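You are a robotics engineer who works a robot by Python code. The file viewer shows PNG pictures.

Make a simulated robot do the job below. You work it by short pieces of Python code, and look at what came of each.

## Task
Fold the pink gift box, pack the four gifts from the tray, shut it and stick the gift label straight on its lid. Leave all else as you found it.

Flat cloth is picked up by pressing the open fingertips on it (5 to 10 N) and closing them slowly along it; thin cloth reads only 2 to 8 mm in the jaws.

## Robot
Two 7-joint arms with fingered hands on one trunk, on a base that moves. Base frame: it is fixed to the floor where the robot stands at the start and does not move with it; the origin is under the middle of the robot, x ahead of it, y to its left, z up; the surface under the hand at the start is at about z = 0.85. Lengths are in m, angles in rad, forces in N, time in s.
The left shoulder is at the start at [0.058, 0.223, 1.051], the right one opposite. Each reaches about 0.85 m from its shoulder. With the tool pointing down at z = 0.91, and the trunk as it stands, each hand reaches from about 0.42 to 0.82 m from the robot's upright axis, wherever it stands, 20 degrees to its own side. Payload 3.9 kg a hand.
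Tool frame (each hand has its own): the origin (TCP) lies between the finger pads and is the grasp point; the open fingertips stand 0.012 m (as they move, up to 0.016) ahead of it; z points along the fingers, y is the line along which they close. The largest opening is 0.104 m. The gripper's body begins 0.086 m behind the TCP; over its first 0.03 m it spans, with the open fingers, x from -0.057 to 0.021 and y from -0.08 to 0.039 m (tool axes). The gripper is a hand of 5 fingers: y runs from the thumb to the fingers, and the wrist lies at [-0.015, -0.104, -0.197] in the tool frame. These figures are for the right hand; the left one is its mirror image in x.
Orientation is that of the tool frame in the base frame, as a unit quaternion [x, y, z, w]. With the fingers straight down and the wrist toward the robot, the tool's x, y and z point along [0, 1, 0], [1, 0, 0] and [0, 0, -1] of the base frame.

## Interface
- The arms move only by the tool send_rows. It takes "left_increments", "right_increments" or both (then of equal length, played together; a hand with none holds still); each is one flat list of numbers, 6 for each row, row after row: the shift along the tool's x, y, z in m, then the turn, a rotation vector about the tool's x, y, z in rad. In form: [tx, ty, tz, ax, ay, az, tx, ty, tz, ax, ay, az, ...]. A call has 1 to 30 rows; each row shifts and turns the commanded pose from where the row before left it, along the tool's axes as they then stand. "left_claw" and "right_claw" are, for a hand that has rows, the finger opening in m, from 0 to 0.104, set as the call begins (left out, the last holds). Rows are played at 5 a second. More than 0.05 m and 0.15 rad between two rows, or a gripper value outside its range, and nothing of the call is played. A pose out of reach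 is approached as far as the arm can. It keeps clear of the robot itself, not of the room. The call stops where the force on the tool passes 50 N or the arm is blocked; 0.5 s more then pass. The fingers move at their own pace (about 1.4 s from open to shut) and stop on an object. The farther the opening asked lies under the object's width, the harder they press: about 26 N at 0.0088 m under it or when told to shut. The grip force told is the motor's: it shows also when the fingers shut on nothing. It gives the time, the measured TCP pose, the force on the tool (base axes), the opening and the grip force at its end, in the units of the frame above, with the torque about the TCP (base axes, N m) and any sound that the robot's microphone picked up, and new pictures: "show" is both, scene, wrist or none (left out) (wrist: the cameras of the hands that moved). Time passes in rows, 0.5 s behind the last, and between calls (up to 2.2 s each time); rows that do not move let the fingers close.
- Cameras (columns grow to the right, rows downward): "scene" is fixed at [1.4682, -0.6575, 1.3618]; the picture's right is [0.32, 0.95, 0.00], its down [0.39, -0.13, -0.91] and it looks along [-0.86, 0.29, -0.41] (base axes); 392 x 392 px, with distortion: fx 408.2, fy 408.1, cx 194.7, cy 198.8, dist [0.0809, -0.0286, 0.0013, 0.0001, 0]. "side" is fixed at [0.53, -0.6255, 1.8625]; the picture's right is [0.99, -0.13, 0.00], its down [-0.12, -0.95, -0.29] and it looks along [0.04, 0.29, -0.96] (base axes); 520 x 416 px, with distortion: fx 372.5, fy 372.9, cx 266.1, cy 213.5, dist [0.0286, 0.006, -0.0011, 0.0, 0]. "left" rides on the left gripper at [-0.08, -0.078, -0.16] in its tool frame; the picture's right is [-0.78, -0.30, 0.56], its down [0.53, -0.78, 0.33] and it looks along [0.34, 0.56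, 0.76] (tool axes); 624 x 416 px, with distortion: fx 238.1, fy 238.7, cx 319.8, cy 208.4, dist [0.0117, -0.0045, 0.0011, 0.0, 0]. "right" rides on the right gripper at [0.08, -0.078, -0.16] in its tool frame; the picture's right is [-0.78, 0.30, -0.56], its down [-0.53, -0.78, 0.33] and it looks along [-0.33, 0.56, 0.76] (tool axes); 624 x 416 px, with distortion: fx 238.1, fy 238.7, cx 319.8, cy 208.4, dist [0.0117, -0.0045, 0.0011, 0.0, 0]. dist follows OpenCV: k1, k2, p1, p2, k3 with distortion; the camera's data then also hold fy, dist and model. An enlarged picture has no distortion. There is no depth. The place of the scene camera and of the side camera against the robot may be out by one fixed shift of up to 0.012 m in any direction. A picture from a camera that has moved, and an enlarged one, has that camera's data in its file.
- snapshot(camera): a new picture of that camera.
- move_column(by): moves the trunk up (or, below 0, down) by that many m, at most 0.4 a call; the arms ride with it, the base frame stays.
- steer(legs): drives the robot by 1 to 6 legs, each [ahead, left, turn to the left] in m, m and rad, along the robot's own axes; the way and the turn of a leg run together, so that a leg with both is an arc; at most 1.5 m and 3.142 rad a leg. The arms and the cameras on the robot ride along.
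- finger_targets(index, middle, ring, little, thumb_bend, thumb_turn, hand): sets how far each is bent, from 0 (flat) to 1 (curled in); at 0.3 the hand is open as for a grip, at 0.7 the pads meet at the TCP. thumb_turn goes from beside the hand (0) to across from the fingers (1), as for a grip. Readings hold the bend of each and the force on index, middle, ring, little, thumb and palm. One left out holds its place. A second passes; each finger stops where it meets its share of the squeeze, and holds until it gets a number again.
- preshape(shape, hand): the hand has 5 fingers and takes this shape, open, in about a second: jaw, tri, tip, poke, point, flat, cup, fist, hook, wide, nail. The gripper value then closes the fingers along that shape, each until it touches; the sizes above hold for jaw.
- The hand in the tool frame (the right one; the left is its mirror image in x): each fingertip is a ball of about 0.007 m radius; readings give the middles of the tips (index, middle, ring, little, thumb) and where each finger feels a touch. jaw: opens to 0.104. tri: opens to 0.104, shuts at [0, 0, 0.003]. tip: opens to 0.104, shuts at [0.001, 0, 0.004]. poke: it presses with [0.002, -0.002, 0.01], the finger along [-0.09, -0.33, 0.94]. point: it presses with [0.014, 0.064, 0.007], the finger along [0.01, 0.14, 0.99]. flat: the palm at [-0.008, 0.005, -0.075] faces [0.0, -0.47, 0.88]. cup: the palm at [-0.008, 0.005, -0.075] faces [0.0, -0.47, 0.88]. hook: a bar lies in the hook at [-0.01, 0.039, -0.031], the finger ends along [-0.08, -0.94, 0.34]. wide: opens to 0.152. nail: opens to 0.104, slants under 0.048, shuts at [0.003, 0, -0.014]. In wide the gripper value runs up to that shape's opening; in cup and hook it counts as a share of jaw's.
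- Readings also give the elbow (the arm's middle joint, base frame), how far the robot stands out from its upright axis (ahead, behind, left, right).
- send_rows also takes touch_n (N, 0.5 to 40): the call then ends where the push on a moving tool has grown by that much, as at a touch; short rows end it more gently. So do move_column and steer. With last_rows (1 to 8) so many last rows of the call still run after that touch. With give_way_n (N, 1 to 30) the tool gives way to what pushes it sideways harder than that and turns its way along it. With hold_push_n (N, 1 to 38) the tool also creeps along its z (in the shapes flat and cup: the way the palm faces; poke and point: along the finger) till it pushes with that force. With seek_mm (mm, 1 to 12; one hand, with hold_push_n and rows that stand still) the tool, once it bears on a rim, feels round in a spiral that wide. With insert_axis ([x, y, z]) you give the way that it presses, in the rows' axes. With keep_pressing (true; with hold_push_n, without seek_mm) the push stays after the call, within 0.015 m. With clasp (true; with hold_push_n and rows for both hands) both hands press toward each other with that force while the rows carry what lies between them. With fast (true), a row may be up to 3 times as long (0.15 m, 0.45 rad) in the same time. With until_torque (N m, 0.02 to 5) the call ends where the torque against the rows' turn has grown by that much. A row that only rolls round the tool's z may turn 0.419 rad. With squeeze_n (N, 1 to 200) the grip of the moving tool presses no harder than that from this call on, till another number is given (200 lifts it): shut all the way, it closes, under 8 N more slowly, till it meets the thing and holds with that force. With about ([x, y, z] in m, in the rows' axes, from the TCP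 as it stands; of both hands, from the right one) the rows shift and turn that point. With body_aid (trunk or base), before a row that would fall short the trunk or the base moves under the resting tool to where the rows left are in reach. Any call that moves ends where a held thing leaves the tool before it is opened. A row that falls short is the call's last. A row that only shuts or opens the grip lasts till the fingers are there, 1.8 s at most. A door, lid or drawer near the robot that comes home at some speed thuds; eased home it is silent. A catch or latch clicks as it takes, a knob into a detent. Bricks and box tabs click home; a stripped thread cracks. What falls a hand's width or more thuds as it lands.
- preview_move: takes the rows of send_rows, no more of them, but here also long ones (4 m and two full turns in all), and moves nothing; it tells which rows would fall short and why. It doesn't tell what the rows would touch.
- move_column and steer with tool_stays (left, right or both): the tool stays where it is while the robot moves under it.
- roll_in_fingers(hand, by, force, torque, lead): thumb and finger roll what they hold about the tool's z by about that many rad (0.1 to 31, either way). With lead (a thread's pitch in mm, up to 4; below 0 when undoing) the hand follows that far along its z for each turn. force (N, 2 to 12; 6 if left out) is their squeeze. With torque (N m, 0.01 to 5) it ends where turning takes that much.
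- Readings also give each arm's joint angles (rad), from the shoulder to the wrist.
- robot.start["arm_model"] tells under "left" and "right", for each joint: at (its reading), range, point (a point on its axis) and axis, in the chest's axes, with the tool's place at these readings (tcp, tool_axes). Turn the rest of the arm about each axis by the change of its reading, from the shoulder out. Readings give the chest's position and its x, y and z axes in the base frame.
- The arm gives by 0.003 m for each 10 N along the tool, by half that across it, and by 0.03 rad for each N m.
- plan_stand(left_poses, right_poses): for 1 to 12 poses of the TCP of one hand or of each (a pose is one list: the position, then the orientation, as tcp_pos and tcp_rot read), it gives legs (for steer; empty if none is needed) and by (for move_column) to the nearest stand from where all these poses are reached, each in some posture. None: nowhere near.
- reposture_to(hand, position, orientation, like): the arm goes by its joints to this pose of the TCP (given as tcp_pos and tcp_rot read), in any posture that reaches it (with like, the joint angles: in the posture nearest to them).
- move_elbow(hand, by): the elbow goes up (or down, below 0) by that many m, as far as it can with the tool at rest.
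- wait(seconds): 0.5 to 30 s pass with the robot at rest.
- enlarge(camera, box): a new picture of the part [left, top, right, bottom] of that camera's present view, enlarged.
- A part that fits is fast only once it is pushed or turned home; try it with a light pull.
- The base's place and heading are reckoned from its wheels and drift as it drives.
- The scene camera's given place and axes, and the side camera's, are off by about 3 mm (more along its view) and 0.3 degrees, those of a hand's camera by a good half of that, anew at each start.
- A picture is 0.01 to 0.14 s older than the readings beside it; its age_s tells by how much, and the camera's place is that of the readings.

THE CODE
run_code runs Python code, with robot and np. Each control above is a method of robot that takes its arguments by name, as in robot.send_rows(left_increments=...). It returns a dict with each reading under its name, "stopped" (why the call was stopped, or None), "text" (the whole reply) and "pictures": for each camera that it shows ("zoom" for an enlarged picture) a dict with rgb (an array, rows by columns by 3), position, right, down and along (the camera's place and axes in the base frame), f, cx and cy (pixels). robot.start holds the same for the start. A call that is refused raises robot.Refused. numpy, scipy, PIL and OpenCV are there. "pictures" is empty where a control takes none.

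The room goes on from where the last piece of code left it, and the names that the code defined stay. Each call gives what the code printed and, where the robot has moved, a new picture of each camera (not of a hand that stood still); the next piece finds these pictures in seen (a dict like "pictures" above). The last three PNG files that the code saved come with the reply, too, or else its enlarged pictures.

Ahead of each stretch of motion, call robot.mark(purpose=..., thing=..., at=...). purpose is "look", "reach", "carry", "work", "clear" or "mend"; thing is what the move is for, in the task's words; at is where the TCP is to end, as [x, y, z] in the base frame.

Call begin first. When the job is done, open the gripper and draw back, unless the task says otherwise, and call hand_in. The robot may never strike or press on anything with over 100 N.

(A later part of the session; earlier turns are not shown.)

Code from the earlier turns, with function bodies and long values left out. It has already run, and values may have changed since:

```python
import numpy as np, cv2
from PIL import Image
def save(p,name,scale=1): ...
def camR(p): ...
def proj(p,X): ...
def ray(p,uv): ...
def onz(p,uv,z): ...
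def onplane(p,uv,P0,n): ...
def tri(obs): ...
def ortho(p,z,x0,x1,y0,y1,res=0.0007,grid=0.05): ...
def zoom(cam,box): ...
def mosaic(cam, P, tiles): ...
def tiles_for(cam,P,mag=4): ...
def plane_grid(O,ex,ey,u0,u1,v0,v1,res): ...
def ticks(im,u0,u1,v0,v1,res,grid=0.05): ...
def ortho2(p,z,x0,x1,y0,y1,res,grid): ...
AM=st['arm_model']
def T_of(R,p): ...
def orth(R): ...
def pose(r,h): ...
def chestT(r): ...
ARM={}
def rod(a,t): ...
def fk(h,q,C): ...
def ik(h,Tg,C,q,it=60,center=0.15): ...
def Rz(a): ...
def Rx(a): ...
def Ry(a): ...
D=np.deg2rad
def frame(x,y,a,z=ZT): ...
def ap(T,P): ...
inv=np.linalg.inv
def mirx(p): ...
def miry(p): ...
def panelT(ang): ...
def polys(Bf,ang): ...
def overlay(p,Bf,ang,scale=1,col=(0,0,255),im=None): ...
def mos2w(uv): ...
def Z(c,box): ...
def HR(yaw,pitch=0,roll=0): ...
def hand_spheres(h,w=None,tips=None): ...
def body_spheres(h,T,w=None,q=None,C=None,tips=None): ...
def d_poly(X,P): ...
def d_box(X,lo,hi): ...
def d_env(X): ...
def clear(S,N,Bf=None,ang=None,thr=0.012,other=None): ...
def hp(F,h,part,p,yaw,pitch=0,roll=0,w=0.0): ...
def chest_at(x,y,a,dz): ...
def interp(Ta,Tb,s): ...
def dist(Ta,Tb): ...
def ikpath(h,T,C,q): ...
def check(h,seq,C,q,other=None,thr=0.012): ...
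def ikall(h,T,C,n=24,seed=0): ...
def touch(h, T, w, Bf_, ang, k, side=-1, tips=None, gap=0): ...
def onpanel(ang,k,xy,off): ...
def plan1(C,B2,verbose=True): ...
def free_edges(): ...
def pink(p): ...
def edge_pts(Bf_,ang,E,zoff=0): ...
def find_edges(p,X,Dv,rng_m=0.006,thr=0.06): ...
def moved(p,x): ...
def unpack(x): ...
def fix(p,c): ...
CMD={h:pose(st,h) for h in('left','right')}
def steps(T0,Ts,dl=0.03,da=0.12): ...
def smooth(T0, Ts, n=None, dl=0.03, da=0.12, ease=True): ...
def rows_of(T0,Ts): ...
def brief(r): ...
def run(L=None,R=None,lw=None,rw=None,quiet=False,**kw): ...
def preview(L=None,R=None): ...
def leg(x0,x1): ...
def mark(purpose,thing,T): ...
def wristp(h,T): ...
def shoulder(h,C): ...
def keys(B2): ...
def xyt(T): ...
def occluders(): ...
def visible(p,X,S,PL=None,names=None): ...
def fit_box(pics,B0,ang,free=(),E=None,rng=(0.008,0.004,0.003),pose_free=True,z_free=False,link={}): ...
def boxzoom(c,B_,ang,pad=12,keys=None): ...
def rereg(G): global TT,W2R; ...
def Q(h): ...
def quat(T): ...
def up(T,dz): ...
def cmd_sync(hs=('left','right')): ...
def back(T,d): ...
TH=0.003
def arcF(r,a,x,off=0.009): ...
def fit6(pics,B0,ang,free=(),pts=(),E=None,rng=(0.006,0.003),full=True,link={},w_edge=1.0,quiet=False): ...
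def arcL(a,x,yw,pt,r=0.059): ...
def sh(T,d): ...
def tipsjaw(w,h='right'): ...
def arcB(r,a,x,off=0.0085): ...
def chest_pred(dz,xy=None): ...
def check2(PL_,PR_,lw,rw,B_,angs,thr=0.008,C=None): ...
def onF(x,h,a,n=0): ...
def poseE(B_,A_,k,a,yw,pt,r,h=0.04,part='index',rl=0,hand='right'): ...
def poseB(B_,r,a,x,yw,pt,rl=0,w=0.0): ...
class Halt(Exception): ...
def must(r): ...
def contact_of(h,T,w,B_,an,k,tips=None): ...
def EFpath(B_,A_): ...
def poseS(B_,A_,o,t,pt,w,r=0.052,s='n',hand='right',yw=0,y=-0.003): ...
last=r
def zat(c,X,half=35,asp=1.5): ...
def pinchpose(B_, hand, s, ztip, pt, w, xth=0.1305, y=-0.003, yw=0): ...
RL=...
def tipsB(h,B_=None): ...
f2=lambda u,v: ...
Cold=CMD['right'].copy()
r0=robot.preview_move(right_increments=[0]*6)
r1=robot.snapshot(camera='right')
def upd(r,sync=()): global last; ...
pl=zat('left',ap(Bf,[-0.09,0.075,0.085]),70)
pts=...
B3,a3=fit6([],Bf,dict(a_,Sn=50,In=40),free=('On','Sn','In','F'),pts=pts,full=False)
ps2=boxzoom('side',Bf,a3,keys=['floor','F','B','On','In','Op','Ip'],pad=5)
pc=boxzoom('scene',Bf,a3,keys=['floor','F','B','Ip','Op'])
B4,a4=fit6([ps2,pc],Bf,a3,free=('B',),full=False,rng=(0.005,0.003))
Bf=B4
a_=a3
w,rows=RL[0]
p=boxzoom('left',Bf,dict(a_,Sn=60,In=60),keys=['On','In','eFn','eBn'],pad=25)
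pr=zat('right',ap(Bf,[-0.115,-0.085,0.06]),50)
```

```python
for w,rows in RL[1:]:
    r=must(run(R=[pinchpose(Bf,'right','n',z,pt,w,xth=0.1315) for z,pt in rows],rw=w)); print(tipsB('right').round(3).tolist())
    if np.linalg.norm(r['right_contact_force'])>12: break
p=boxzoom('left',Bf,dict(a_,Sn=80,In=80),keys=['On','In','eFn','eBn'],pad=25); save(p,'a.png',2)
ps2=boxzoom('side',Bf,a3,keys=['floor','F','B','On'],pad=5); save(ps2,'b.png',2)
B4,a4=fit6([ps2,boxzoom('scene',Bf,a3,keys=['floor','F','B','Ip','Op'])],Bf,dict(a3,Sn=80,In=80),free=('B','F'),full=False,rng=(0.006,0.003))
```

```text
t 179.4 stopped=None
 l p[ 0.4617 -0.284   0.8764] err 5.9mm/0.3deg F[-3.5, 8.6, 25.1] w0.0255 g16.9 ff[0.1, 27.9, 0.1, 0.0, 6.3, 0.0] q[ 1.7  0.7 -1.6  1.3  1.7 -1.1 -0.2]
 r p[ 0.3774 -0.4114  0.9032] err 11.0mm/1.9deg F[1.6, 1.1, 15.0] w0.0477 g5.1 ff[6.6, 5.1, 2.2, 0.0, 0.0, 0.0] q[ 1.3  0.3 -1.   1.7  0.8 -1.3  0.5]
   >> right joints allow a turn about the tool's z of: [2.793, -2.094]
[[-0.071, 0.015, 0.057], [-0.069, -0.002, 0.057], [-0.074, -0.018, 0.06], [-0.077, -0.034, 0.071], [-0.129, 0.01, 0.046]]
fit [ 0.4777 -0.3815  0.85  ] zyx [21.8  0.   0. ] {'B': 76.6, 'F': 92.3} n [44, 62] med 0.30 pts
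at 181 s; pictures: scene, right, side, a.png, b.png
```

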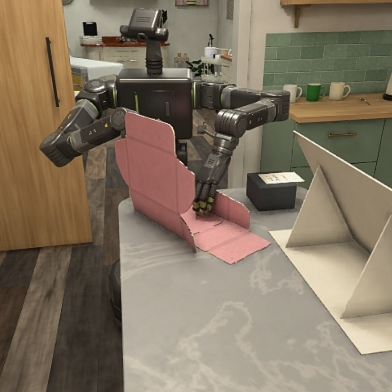

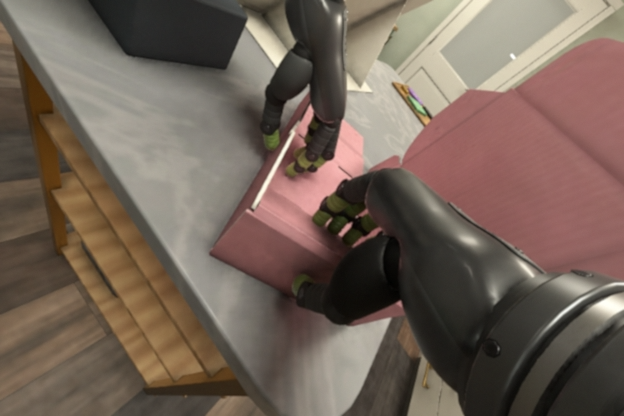

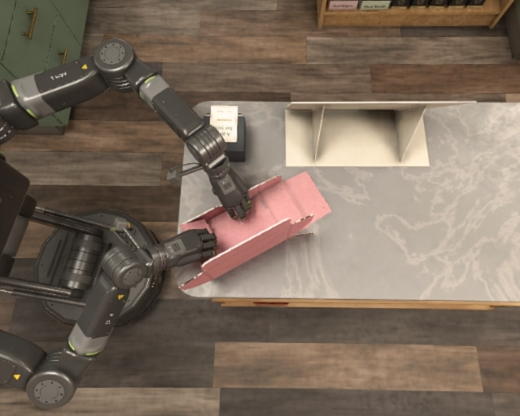

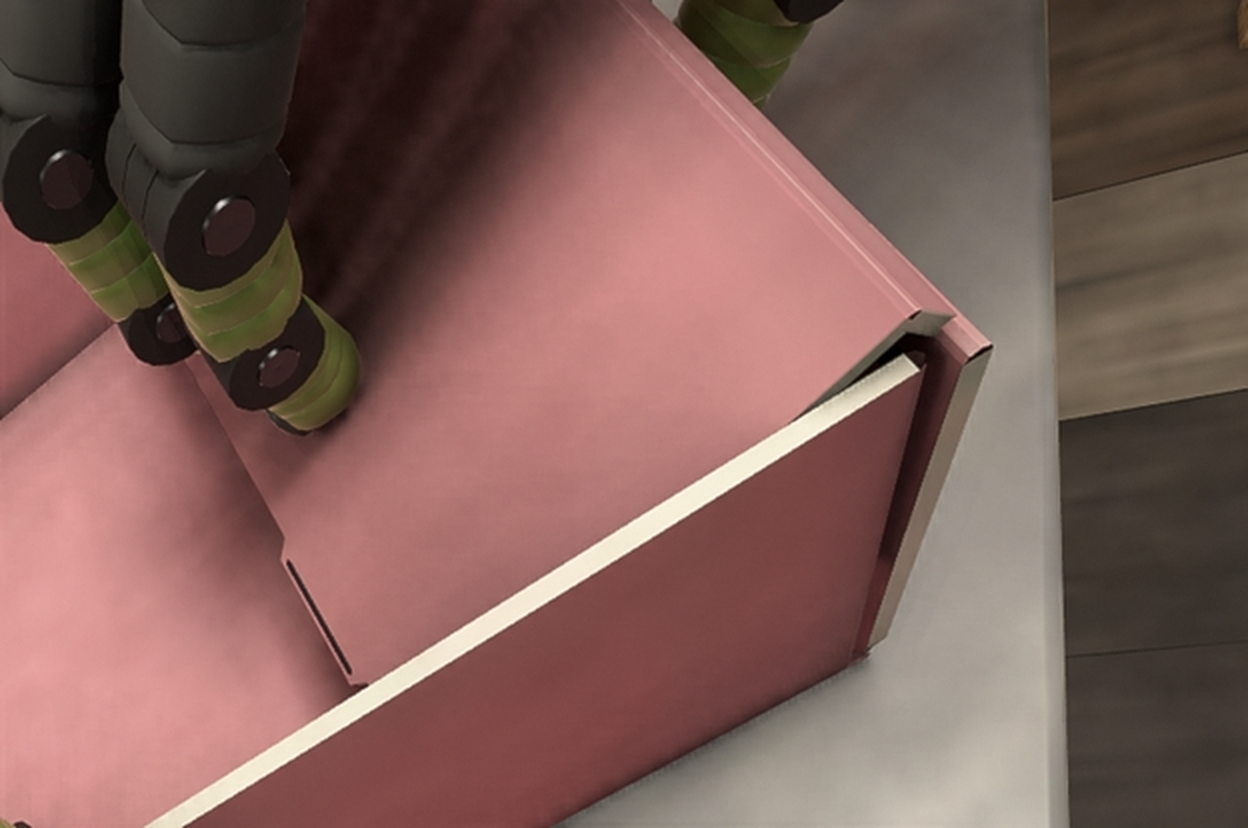

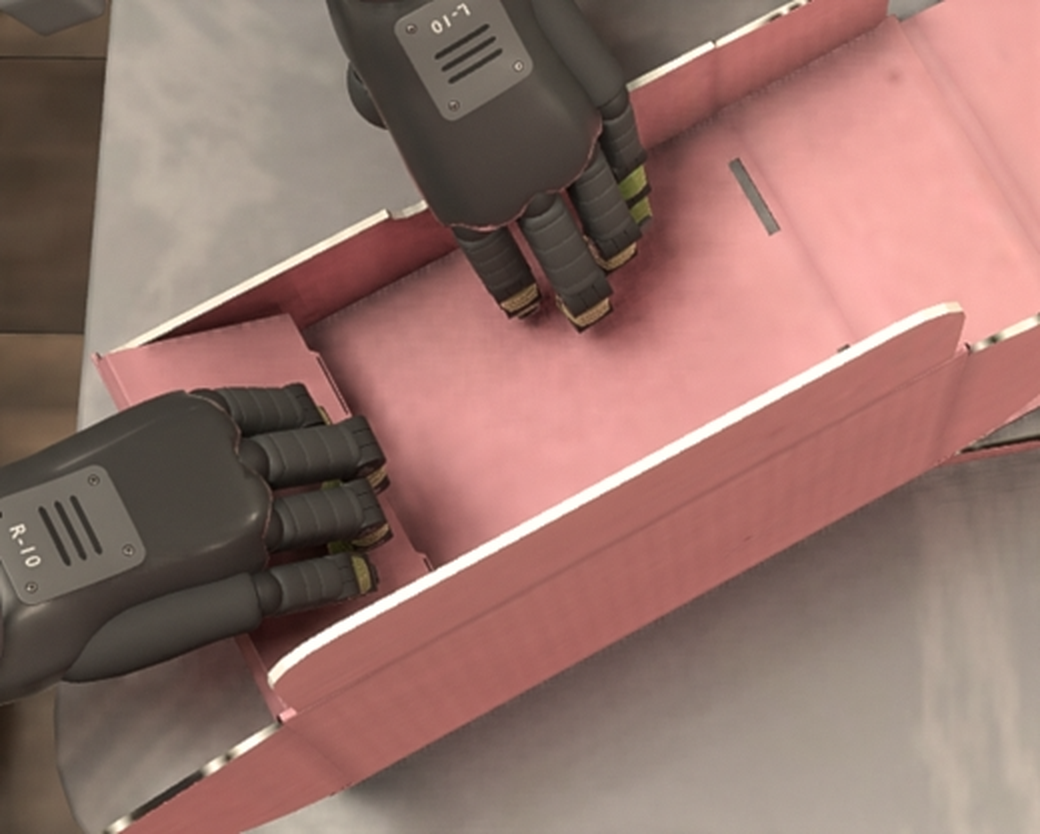

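```python
def fitfixed(B0,an,free=(),keys=('floor','F','B','On','Op','Ip','lid','tuck'),rng=(0.005,0.003),**kw):
    return fit6([boxzoom('side',B0,an,keys=keys,pad=5),boxzoom('scene',B0,an,keys=keys,pad=5)],B0,an,free=free,full=False,rng=rng,**kw)
a4.update(Sn=35,In=90,On=89,eBn=88)
B4,a4=fitfixed(B4,a4,('B','lid'))
r=robot.wait(seconds=2.0); upd(r); brief(r)
B4,a4=fitfixed(B4,a4,('B','lid'))
```

```text
fit [ 0.4776 -0.3815  0.85  ] zyx [21.8 -0.   0. ] {'B': 76.9, 'lid': 12.1} n [86, 81] med 0.34 pts 
t 185.4 stopped=None
 l p[ 0.4617 -0.2841  0.8765] err 5.8mm/0.3deg F[-4.5, 7.8, 23.8] w0.0255 g16.9 ff[0.0, 27.5, 0.0, 0.1, 6.7, 0.0] q[ 1.7  0.7 -1.6  1.3  1.7 -1.1 -0.2]
 r p[ 0.3773 -0.4114  0.903 ] err 10.8mm/1.9deg F[2.3, 1.3, 14.4] w0.0476 g4.7 ff[6.6, 4.7, 2.0, 0.1, 0.0, 0.1] q[ 1.3  0.3 -1.   1.7  0.8 -1.3  0.5]
fit [ 0.4777 -0.3815  0.85  ] zyx [21.8 -0.   0. ] {'B': 76.9, 'lid': 12.2} n [85, 81] med 0.33 pts
at 186 s; pictures: scene, side, 450_zoom.png, 453_zoom.png, 455_zoom.png
```

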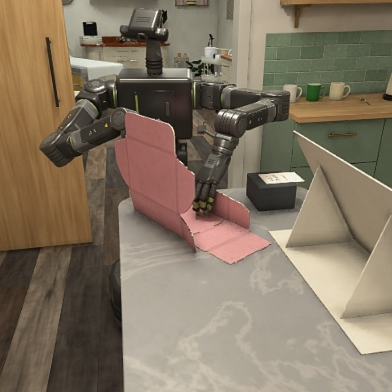

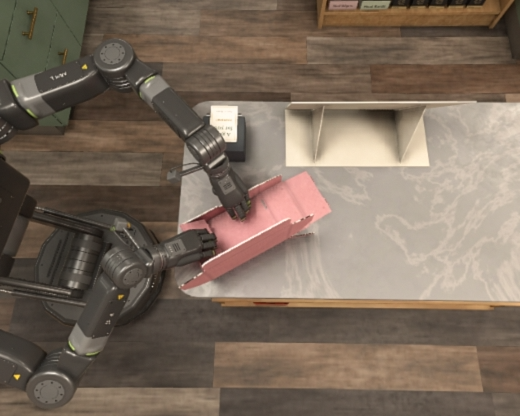

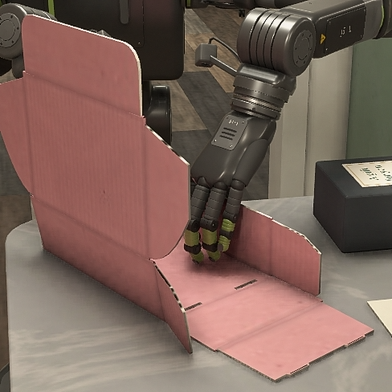

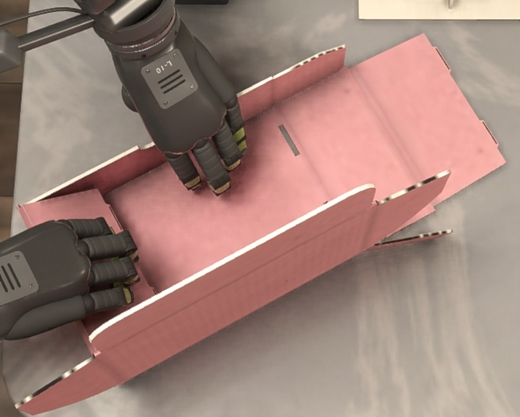

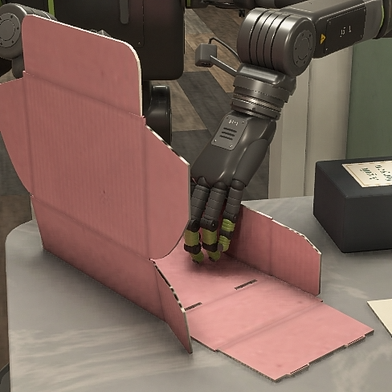

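```python
Bf=B4; A=dict(a4); A.update(eFn=90,eBn=88); print(A)
cmd_sync()
Cc=chestT(last); oR=body_spheres('right',pose(last,'right'),None,Q('right'),Cc,tips=last['right_fingertips'])
Af=dict(A,F=76)
for pt,y,w in [(20,0.052,0.05),(28,0.052,0.05),(28,0.056,0.046),(35,0.056,0.05)]:
    T=hp(Bf,'left','index',[-0.080,y,0.069],-90,pt,w=w); T=touch('left',T,w,Bf,A,'In',gap=0) if False else T
    q,e,er=ikpath('left',T,Cc,Q('left')); print(pt,y,w,'ik %.0f/%.0f'%(e*1000,np.rad2deg(er)),q.round(1),ap(inv(Bf)@T,tipsjaw(w,'left')[4]).round(3),clear(*body_spheres('left',T,w,q,Cc),Bf,Af,0.012,oR))
print(AM['left'][0] if isinstance(AM['left'],list) else type(AM['left']))
def shake(B_,hand,ptip,yaw,dip,w,part='index'):
    # handshake pose: tool z level at yaw (dipped), index on top
    z=np.array([np.cos(D(yaw))*np.cos(D(dip)),np.sin(D(yaw))*np.cos(D(dip)),-np.sin(D(dip))]); s=1 if hand=='right' else -1
    y=s*np.array([np.sin(D(yaw)),-np.cos(D(yaw)),0]); x=np.cross(y,z); R=np.c_[x,y,z]; t=tipsjaw(w,hand)[{'index':0,'middle':1,'thumb':4}[part]]
    return B_@T_of(R,np.array(ptip)-R@t)
A90=dict(A,F=90,B=90)
for yaw,dip,w in [(40,10,0.045),(40,18,0.045),(32,15,0.052)]:
    T=shake(Bf,'right',[-0.091,-0.0865,0.062],yaw,dip,w); q,e,er=ikpath('right',T,Cc,Q('right'))
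    print(yaw,dip,'ik %.0f/%.0f'%(e*1000,np.rad2deg(er)),q.round(1),ap(inv(Bf)@T,tipsjaw(w,'right')).round(3).tolist(),clear(*body_spheres('right',T,w,q,Cc),Bf,A90,0.015))
print(ARM['right'].keys() if isinstance(ARM['right'],dict) else ARM['right'])
```

```text
{'F': np.float64(92.34895586183949), 'B': np.float64(76.86923536565985), 'lid': np.float64(12.164237278492138), 'eBn': 88, 'eBp': -19, 'eFn': 90, 'On': 89, 'Sn': 35, 'In': 90}
left cmd-meas [ -0.8  -0.3 -19.5]
right cmd-meas [ -0.2  -1.  -11.4]
20 0.052 0.05 ik 0/0 [ 1.6  1.  -1.4  1.9  1.5 -0.6  0.1] [-0.074  0.113  0.048] ['indexTip-In 1', 'middle-other:index 15']
28 0.052 0.05 ik 0/0 [ 1.4  1.  -1.4  1.9  1.4 -0.4  0. ] [-0.074  0.11   0.039] ['indexTip-In 1', 'middle-other:index 19']
28 0.056 0.046 ik 0/0 [ 1.4  1.  -1.4  1.9  1.4 -0.4  0. ] [-0.074  0.11   0.041] ['indexTip-In 1', 'middle-other:index 22']
35 0.056 0.05 ik 0/0 [ 1.3  1.1 -1.4  1.9  1.4 -0.3 -0.1] [-0.074  0.11   0.033] ['indexTip-In 1', 'middleTip-other:index 25']
<class 'dict'>
40 10 ik 0/0 [ 0.6  0.4 -0.5  1.7  0.9 -0.6  1.1] [[-0.091, -0.086, 0.062], [-0.093, -0.088, 0.045], [-0.098, -0.093, 0.029], [-0.109, -0.103, 0.016], [-0.131, -0.042, 0.056]] ['littleTip-table 9', 'indexTip-B 1', 'thumbTip-eBn 5', 'indexTip-lid 8', 'thumbTip-On 2', 'thumbTip-Sn 13', 'indexTip-In 5']
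40 18 ik 0/0 [ 0.7  0.4 -0.5  1.7  0.8 -0.7  1.2] [[-0.091, -0.086, 0.062], [-0.095, -0.09, 0.046], [-0.101, -0.096, 0.031], [-0.113, -0.106, 0.02], [-0.132, -0.042, 0.057]] ['littleTip-table 13', 'indexTip-B 1', 'thumbTip-eBn 5', 'indexTip-lid 8', 'thumbTip-On 3', 'thumbTip-Sn 13', 'indexTip-In 5']
32 15 ik 0/0 [ 0.6  0.3 -0.4  1.8  0.5 -0.7  1.4] [[-0.091, -0.086, 0.062], [-0.094, -0.089, 0.045], [-0.101, -0.094, 0.03], [-0.114, -0.102, 0.019], [-0.129, -0.031, 0.056]] ['littleTip-table 12', 'indexTip-B 1', 'thumbTip-eBn 2', 'indexTip-lid 8', 'thumbTip-On 0', 'thumbTip-Sn 12', 'indexTip-In 5']
dict_keys(['q0', 'lim', 'pt', 'ax', 'M'])
at 188 s; pictures: scene, side
```

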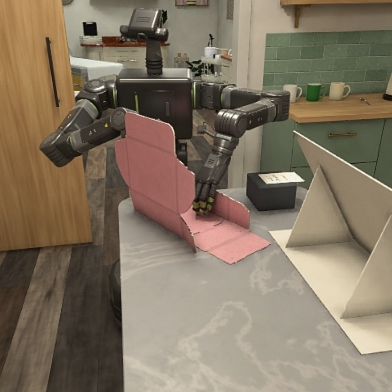

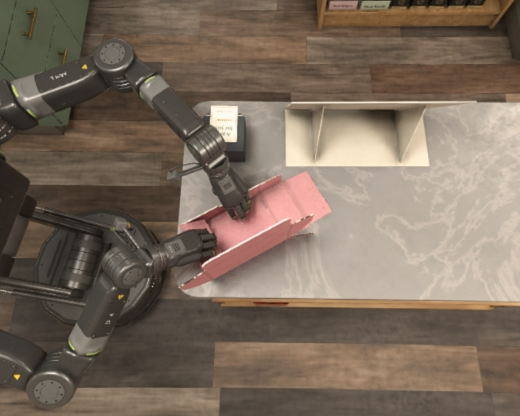

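```python
TLi=hp(Bf,'left','index',[-0.080,0.053,0.069],-90,26,w=0.05)
T0=CMD['left']; Tm=hp(Bf,'left','index',[0.005,0.046,0.05],-90,-4,w=0.09)
P1=[T0,up(T0,0.008),up(T0,0.02)]+smooth(up(T0,0.02),[up(T0,0.04),Tm],n=4)
P2=smooth(Tm,[hp(Bf,'left','index',[-0.04,0.052,0.078],-90,12,w=0.05),hp(Bf,'left','index',[-0.076,0.053,0.080],-90,24,w=0.05),up(TLi,0.002)],n=9)
q=Q('left')
for i,T in enumerate(P1[2:]+P2):
    w=0.09 if i<5 else 0.05
    q,e,er=ikpath('left',T,Cc,q); print(i,'ik %.0f'%(e*1000),clear(*body_spheres('left',T,w,q,Cc),Bf,Af,0.006,oR))
mark('mend','near inner wall and front wall of the gift box',TLi)
r=must(run(L=P1,lw=0.09)); upd(r,('left',)); print(tipsB('left').round(3).tolist(),tipsB('right').round(3).tolist())
B4,a4=fitfixed(Bf,Af,('B','F'),rng=(0.008,0.004))
```

```text
0 ik 0 ['middleTip-table 6', 'middleTip-floor 3']
1 ik 0 []
2 ik 0 []
3 ik 0 []
4 ik 0 []
5 ik 0 []
6 ik 0 []
7 ik 0 ['index-other:index 36']
8 ik 0 ['index-other:index 29']
9 ik 0 ['index-other:index 23']
10 ik 0 ['index-other:index 18']
11 ik 0 ['index-other:index 18']
12 ik 0 ['index-other:index 19']
13 ik 0 ['indexTip-In 3', 'middle-other:index 19']
t 190.7 stopped=None
 l p[ 0.4528 -0.2884  0.9094] err 3.3mm/4.0deg F[0.6, 0.7, 0.1] w0.0951 g0.0 ff[0.0, 0.0, 0.0, 0.1, 0.0, 0.0] q[ 1.8  0.7 -1.5  1.4  1.7 -1.2 -0.2]
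 r p[ 0.3798 -0.4104  0.9014] err 10.3mm/0.3deg F[0.4, 2.2, 15.5] w0.0471 g5.3 ff[7.7, 3.3, 1.7, 0.1, 0.7, 0.1] q[ 1.3  0.3 -1.   1.7  0.8 -1.3  0.5]
   >> left joints allow a turn about the tool's z of: [1.222, -2.967]
[[0.005, 0.045, 0.048], [0.021, 0.038, 0.046], [0.039, 0.042, 0.051], [0.053, 0.045, 0.067], [0.012, 0.149, 0.063]] [[-0.069, 0.016, 0.056], [-0.067, -0.002, 0.056], [-0.071, -0.017, 0.057], [-0.074, -0.034, 0.069], [-0.126, 0.01, 0.044]]
fit [ 0.4778 -0.3816  0.85  ] zyx [21.8 -0.   0. ] {'B': 77.0, 'F': 83.5} n [88, 83] med 0.32 pts
at 191 s; pictures: scene, left, side, 461_zoom.png, 463_zoom.png
```

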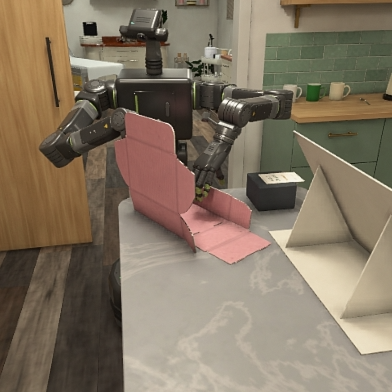

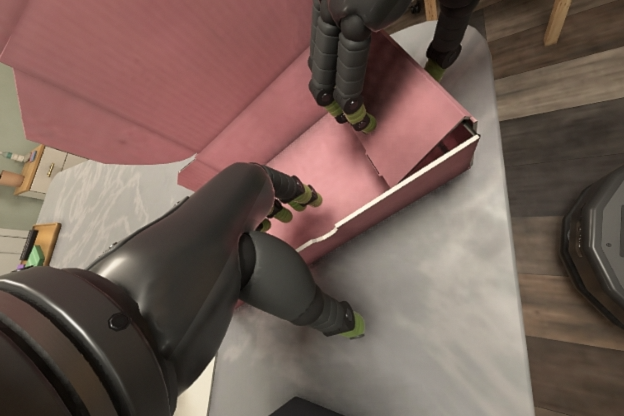

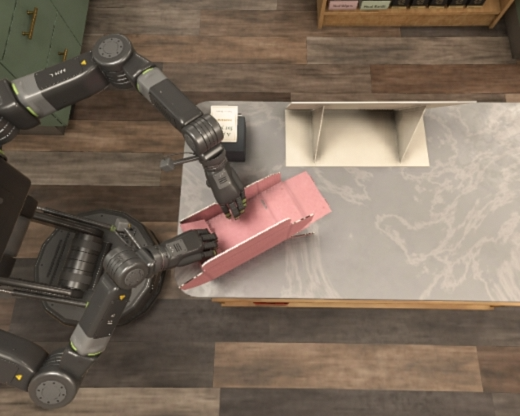

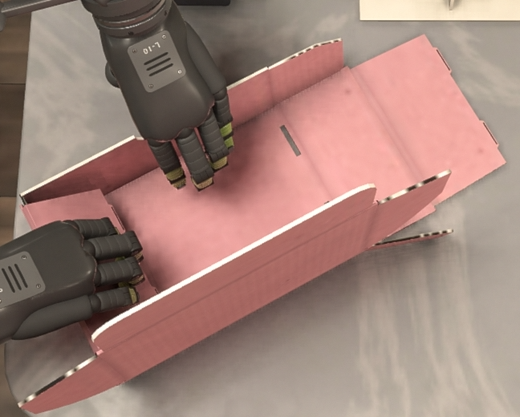

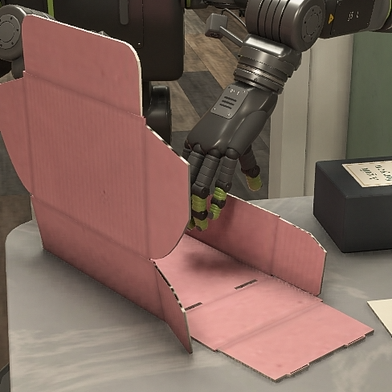

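```python
A.update(F=83.5,B=77)
pl=zat('left',ap(Bf,[-0.10,0.075,0.07]),45); save(pl,'a.png',2); Image.fromarray(overlay(pl,Bf,A,2)).save('b.png')
```

```text
at 191 s; pictures: a.png, b.png
```

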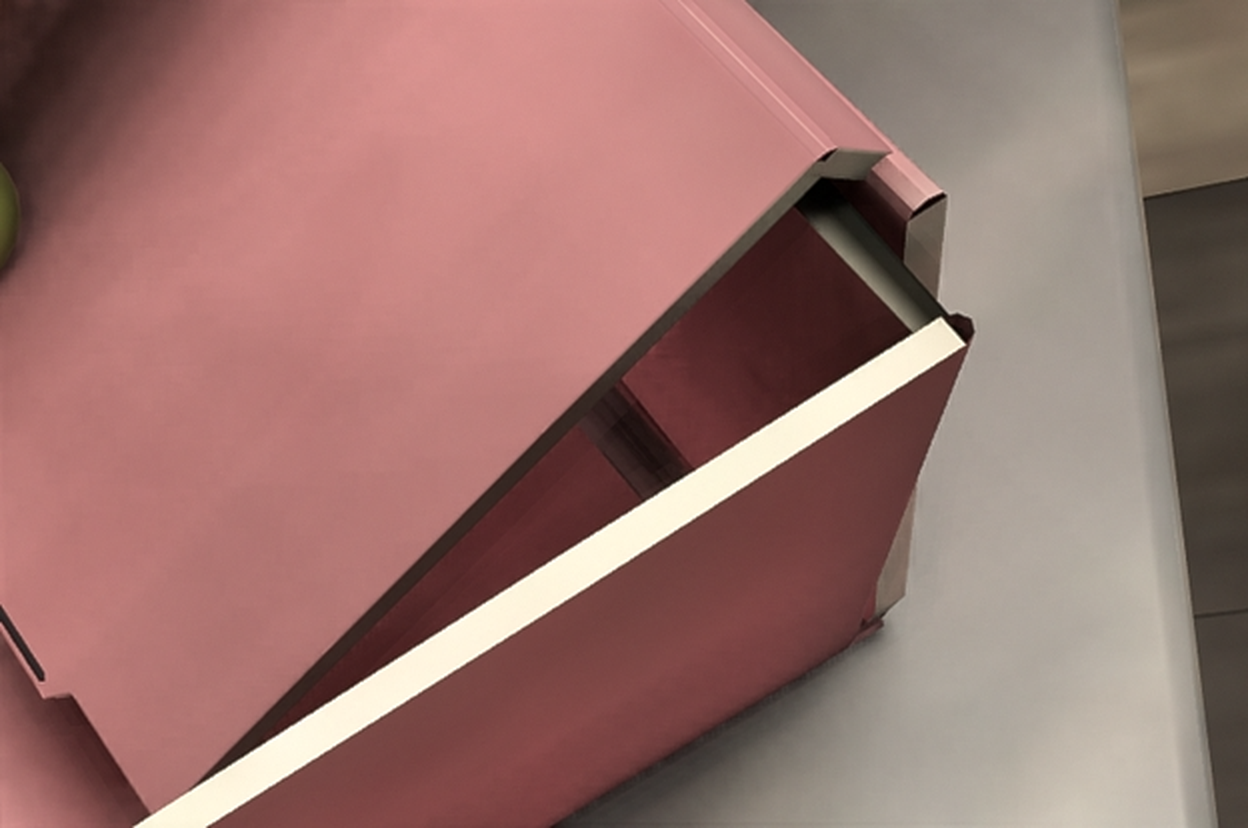

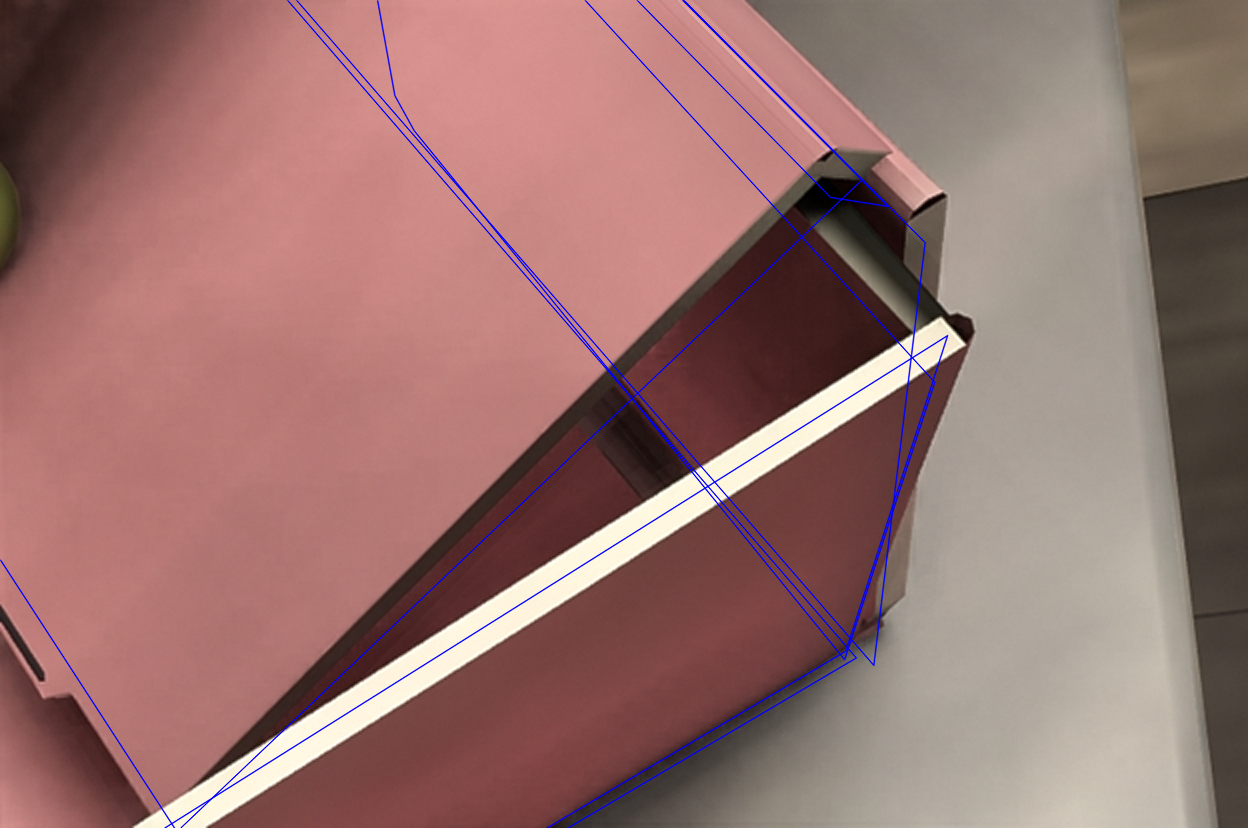

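```python
P2=smooth(CMD['left'],[hp(Bf,'left','index',[-0.04,0.052,0.078],-90,12,w=0.05),hp(Bf,'left','index',[-0.076,0.053,0.080],-90,24,w=0.05),up(TLi,0.001)],n=10)
r=must(run(L=P2,lw=0.05)); print(tipsB('left').round(3).tolist(),tipsB('right').round(3).tolist())
pl=boxzoom('left',Bf,A,keys=['On','In','eFn','eBn'],pad=35); save(pl,'a.png',2); save(boxzoom('right',Bf,A,keys=['On','In','eFn'],pad=35),'b.png',2)
```

```text
t 193.2 stopped=None
 l p[ 0.379  -0.3317  0.9094] err 1.3mm/0.4deg F[0.5, -0.3, -0.3] w0.0500 g0.2 ff[0.0, 0.0, 0.0, 0.1, 0.0, 0.0] q[ 1.5  1.  -1.4  1.9  1.4 -0.5  0. ]
 r p[ 0.3798 -0.4104  0.9009] err 9.9mm/0.3deg F[0.8, 1.1, 15.0] w0.0471 g5.3 ff[7.7, 2.8, 1.9, 0.0, 0.5, 0.0] q[ 1.3  0.3 -1.   1.7  0.8 -1.3  0.5]
   >> left joints allow a turn about the tool's z of: [0.0, 0.0]
[[-0.079, 0.053, 0.07], [-0.062, 0.053, 0.07], [-0.046, 0.053, 0.074], [-0.03, 0.058, 0.085], [-0.074, 0.111, 0.042]] [[-0.069, 0.016, 0.055], [-0.067, -0.002, 0.055], [-0.071, -0.017, 0.057], [-0.074, -0.034, 0.069], [-0.126, 0.01, 0.044]]
at 193 s; pictures: scene, left, side, a.png, b.png
```

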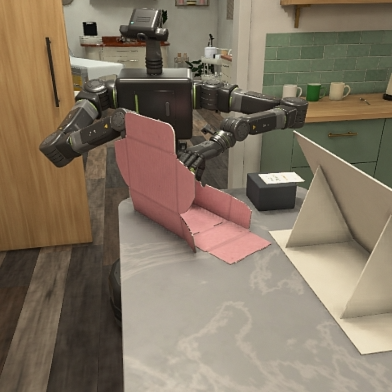

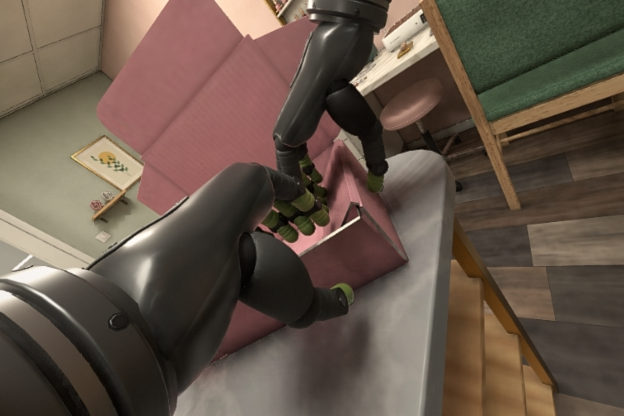

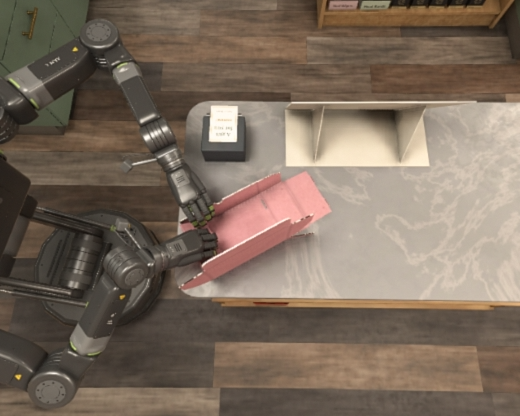

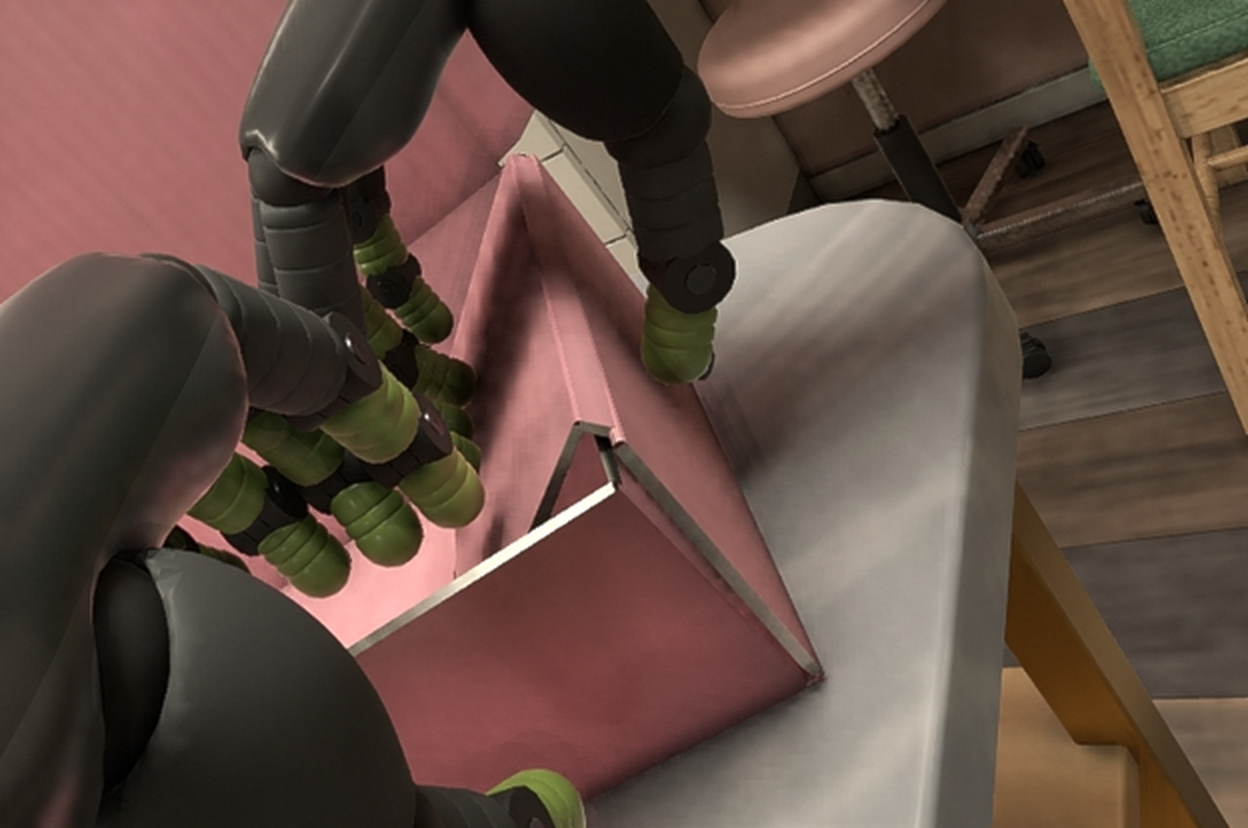

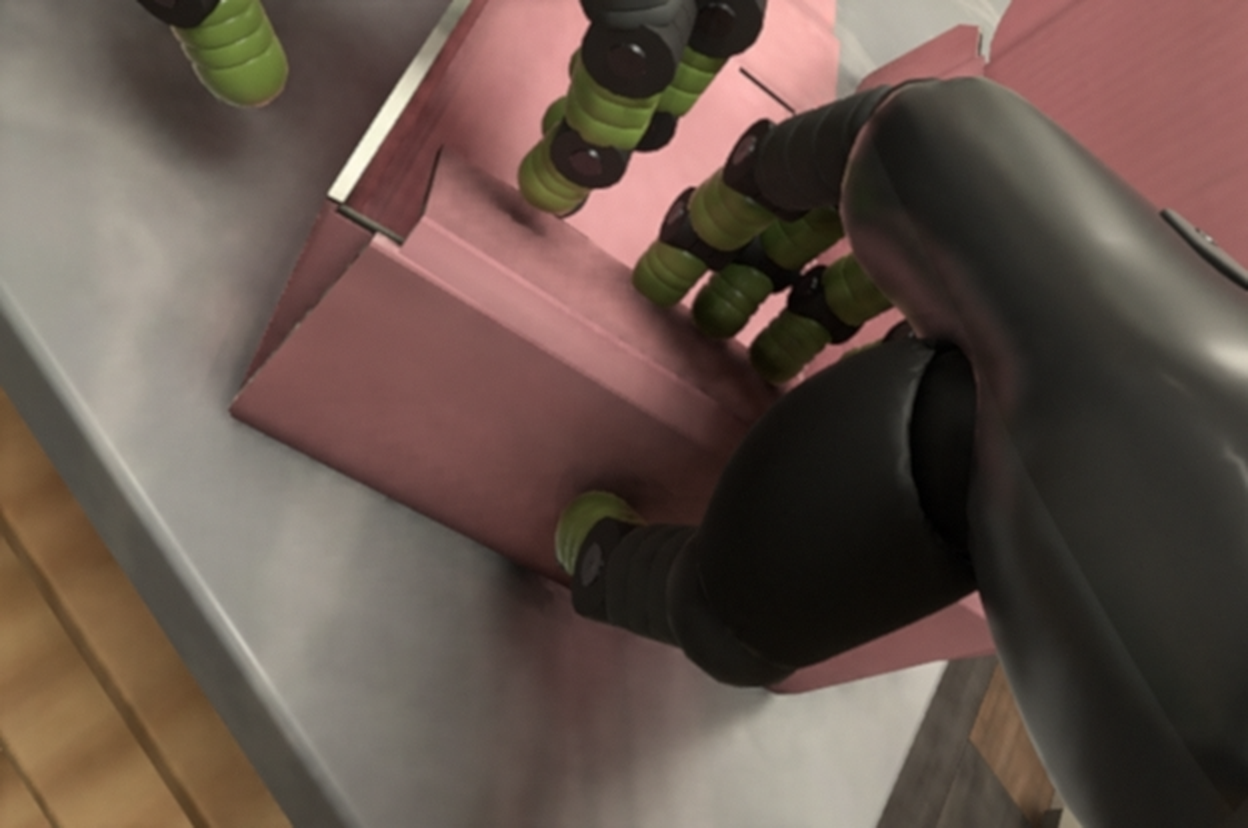

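```python
cmd_sync(('right',))
WC=0.048
K1=up(CMD['right'],0.035); K2=hp(Bf,'right','middle',[-0.088,-0.008,0.116],0,30,w=WC)
K4=shake(Bf,'right',[-0.165,-0.105,0.070],28,22,WC); K5=shake(Bf,'right',[-0.102,-0.107,0.062],38,16,WC)
K3=interp(K2,K4,0.5); K3[:3,3]=ap(Bf,[-0.172,-0.025,0.098])
PR_=[up(CMD['right'],0.006),up(CMD['right'],0.016)]+smooth(up(CMD['right'],0.016),[K1,K2,K3,K4,K5],n=24)
PL_=[up(CMD['left'],-0.002),up(CMD['left'],-0.004)]; PL_+=[PL_[-1]]*(len(PR_)-2)
Cc=chestT(last); q=Q('right'); oL=body_spheres('left',PL_[-1],0.05,Q('left'),Cc); prev=CMD['right']
for i,T in enumerate(PR_):
    q,e,er=ikpath('right',T,Cc,q); print(i,'d %.3f %.2f'%dist(prev,T),'ik %.0f'%(e*1000),q.round(1),clear(*body_spheres('right',T,WC,q,Cc),Bf,dict(A,On=85),0.010,oL)); prev=T
preview(R=PR_);
```

```text
right cmd-meas [-2.8 -2.2 -9. ]
0 d 0.006 0.00 ik 0 [ 1.3  0.3 -1.   1.7  0.8 -1.2  0.5] ['thumb-On 4', 'thumb-Sn 5', 'ringTip-In -8', 'index-other:middle 21']
1 d 0.010 0.00 ik 0 [ 1.3  0.3 -1.   1.7  0.8 -1.2  0.5] ['thumb-On 3', 'thumb-Sn 4', 'middleTip-In -3', 'index-other:middle 21']
2 d 0.017 0.00 ik 0 [ 1.3  0.3 -1.   1.7  0.8 -1.3  0.5] ['thumbTip-On 2', 'thumb-Sn 3', 'thumb-In 6', 'index-other:middle 22']
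3 d 0.010 0.06 ik 0 [ 1.3  0.4 -1.   1.8  0.8 -1.2  0.5] ['thumbTip-On 1', 'thumbTip-Sn 1', 'thumbTip-In 7', 'index-other:middle 25']
4 d 0.009 0.08 ik 0 [ 1.3  0.4 -1.   1.8  0.8 -1.2  0.5] ['thumbTip-On 4', 'thumbTip-Sn 4', 'thumbTip-In 7', 'index-other:middle 27']
5 d 0.008 0.08 ik 0 [ 1.3  0.4 -1.   1.9  0.7 -1.1  0.6] ['thumbTip-On 9', 'thumbTip-Sn 9', 'thumbTip-In 10', 'indexTip-other:middle 32']
6 d 0.006 0.08 ik 0 [ 1.2  0.5 -1.   1.9  0.6 -1.   0.6] ['indexTip-other:index 35']
7 d 0.005 0.07 ik 0 [ 1.2  0.5 -1.   2.   0.6 -1.   0.7] []
8 d 0.007 0.09 ik 0 [ 1.1  0.5 -0.9  2.   0.6 -1.   0.7] []
9 d 0.009 0.09 ik 0 [ 1.1  0.5 -0.9  2.   0.6 -1.   0.8] []
10 d 0.010 0.09 ik 0 [ 1.   0.5 -0.8  2.1  0.6 -1.   0.9] []
11 d 0.010 0.09 ik 0 [ 1.   0.6 -0.8  2.1  0.6 -1.   1. ] ['little-fn 9']
12 d 0.009 0.10 ik 0 [ 0.9  0.6 -0.8  2.1  0.5 -1.   1. ] ['little-fn 4']
13 d 0.008 0.10 ik 0 [ 0.9  0.6 -0.7  2.1  0.5 -1.   1.1] ['little-fn 6']
14 d 0.007 0.10 ik 0 [ 0.9  0.6 -0.7  2.1  0.5 -1.   1.2] ['ring-fn -1']
15 d 0.009 0.10 ik 0 [ 0.8  0.6 -0.7  2.1  0.5 -1.   1.2] ['middle-fn 2']
16 d 0.010 0.09 ik 0 [ 0.8  0.6 -0.6  2.1  0.5 -1.   1.3] ['middle-fn 1']
17 d 0.011 0.09 ik 0 [ 0.7  0.6 -0.6  2.1  0.5 -1.   1.4] ['index-fn 1']
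18 d 0.011 0.09 ik 0 [ 0.7  0.6 -0.5  2.1  0.5 -0.9  1.4] ['index-fn 8']
19 d 0.009 0.09 ik 0 [ 0.6  0.6 -0.5  2.1  0.5 -0.9  1.5] []
20 d 0.008 0.09 ik 0 [ 0.6  0.5 -0.5  2.1  0.5 -0.9  1.5] []
21 d 0.006 0.08 ik 0 [ 0.6  0.5 -0.4  2.1  0.5 -0.9  1.5] []
22 d 0.005 0.06 ik 0 [ 0.5  0.5 -0.4  2.1  0.5 -0.9  1.6] []
23 d 0.015 0.06 ik 0 [ 0.6  0.5 -0.4  2.   0.6 -0.8  1.5] []
24 d 0.022 0.06 ik 0 [ 0.6  0.5 -0.5  1.9  0.7 -0.7  1.4] ['indexTip-B 9', 'indexTip-eBn 9']
25 d 0.022 0.06 ik 0 [ 0.7  0.5 -0.5  1.8  0.8 -0.6  1.3] ['indexTip-B 7', 'indexTip-lid 9']
every row is in reach
at 193 s; pictures: scene, side
```

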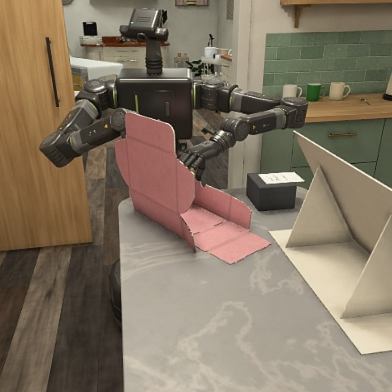

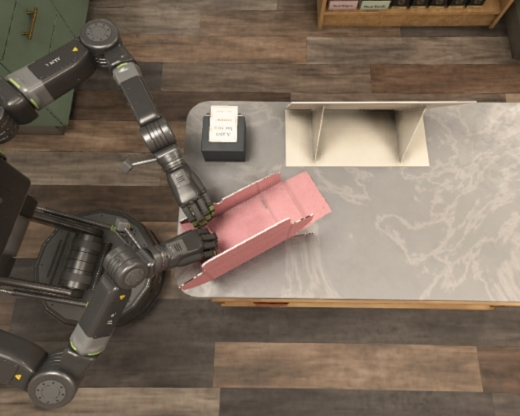

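```python
K4=shake(Bf,'right',[-0.185,-0.102,0.066],28,22,WC); K3=interp(K2,K4,0.45); K3[:3,3]=ap(Bf,[-0.20,-0.015,0.088])
PR_=[up(CMD['right'],0.006),up(CMD['right'],0.016)]+smooth(up(CMD['right'],0.016),[K1,K2,K3,K4,K5],n=24)
q=Q('right'); ok=True
for i,T in enumerate(PR_):
    q,e,er=ikpath('right',T,Cc,q); c=clear(*body_spheres('right',T,WC,q,Cc),Bf,dict(A,On=85),0.012,oL)
    if i>5 and c: print(i,c)
    if any('-fn' in s and float(s.split()[-1])<8 for s in c): ok=False
if ok:
    mark('mend','back wall of the gift box',K5)
    r=must(run(L=PL_,R=PR_,rw=WC)); upd(r,('right',)); print(tipsB('left').round(3).tolist(),tipsB('right').round(3).tolist())
    B4,a4=fitfixed(Bf,A,('B','F'),rng=(0.008,0.004))
    pl=boxzoom('left',Bf,A,keys=['On','In','eFn','eBn'],pad=35); save(pl,'a.png',2); save(boxzoom('right',Bf,A,keys=['On','In','eFn'],pad=35),'b.png',2)
```

```text
6 ['thumbTip-On 12', 'thumbTip-Sn 12', 'indexTip-other:index 36']
24 ['indexTip-B 9', 'indexTip-eBn 9']
25 ['indexTip-B 7', 'indexTip-lid 9', 'thumbTip-On 10']
t 199.4 stopped=None
 l p[ 0.3798 -0.3317  0.9054] err 2.0mm/0.3deg F[1.1, -0.2, 2.3] w0.0500 g0.1 ff[1.5, 0.1, 0.0, 0.1, 0.1, 0.0] q[ 1.5  1.  -1.5  2.   1.4 -0.4  0. ]
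 r p[ 0.3941 -0.507   0.9081] err 1.5mm/1.8deg F[0.3, -0.6, 0.5] w0.0476 g0.0 ff[0.1, 0.0, 0.0, 0.1, 0.1, 0.1] q[ 0.7  0.4 -0.4  1.8  0.8 -0.8  1.3]
   >> left joints allow a turn about the tool's z of: [0.0, 0.0]
   >> right joints allow a turn about the tool's z of: [2.618, -0.349]
[[-0.078, 0.053, 0.066], [-0.061, 0.052, 0.066], [-0.045, 0.052, 0.07], [-0.029, 0.057, 0.081], [-0.073, 0.111, 0.038]] [[-0.101, -0.107, 0.062], [-0.105, -0.109, 0.046], [-0.112, -0.114, 0.031], [-0.123, -0.127, 0.02], [-0.142, -0.059, 0.058]]
fit [ 0.4741 -0.3825  0.85  ] zyx [22.4 -0.   0. ] {'B': 77.3, 'F': 80.4} n [78, 87] med 0.31 pts
at 199 s; pictures: scene, right, left, side, a.png, b.png
```

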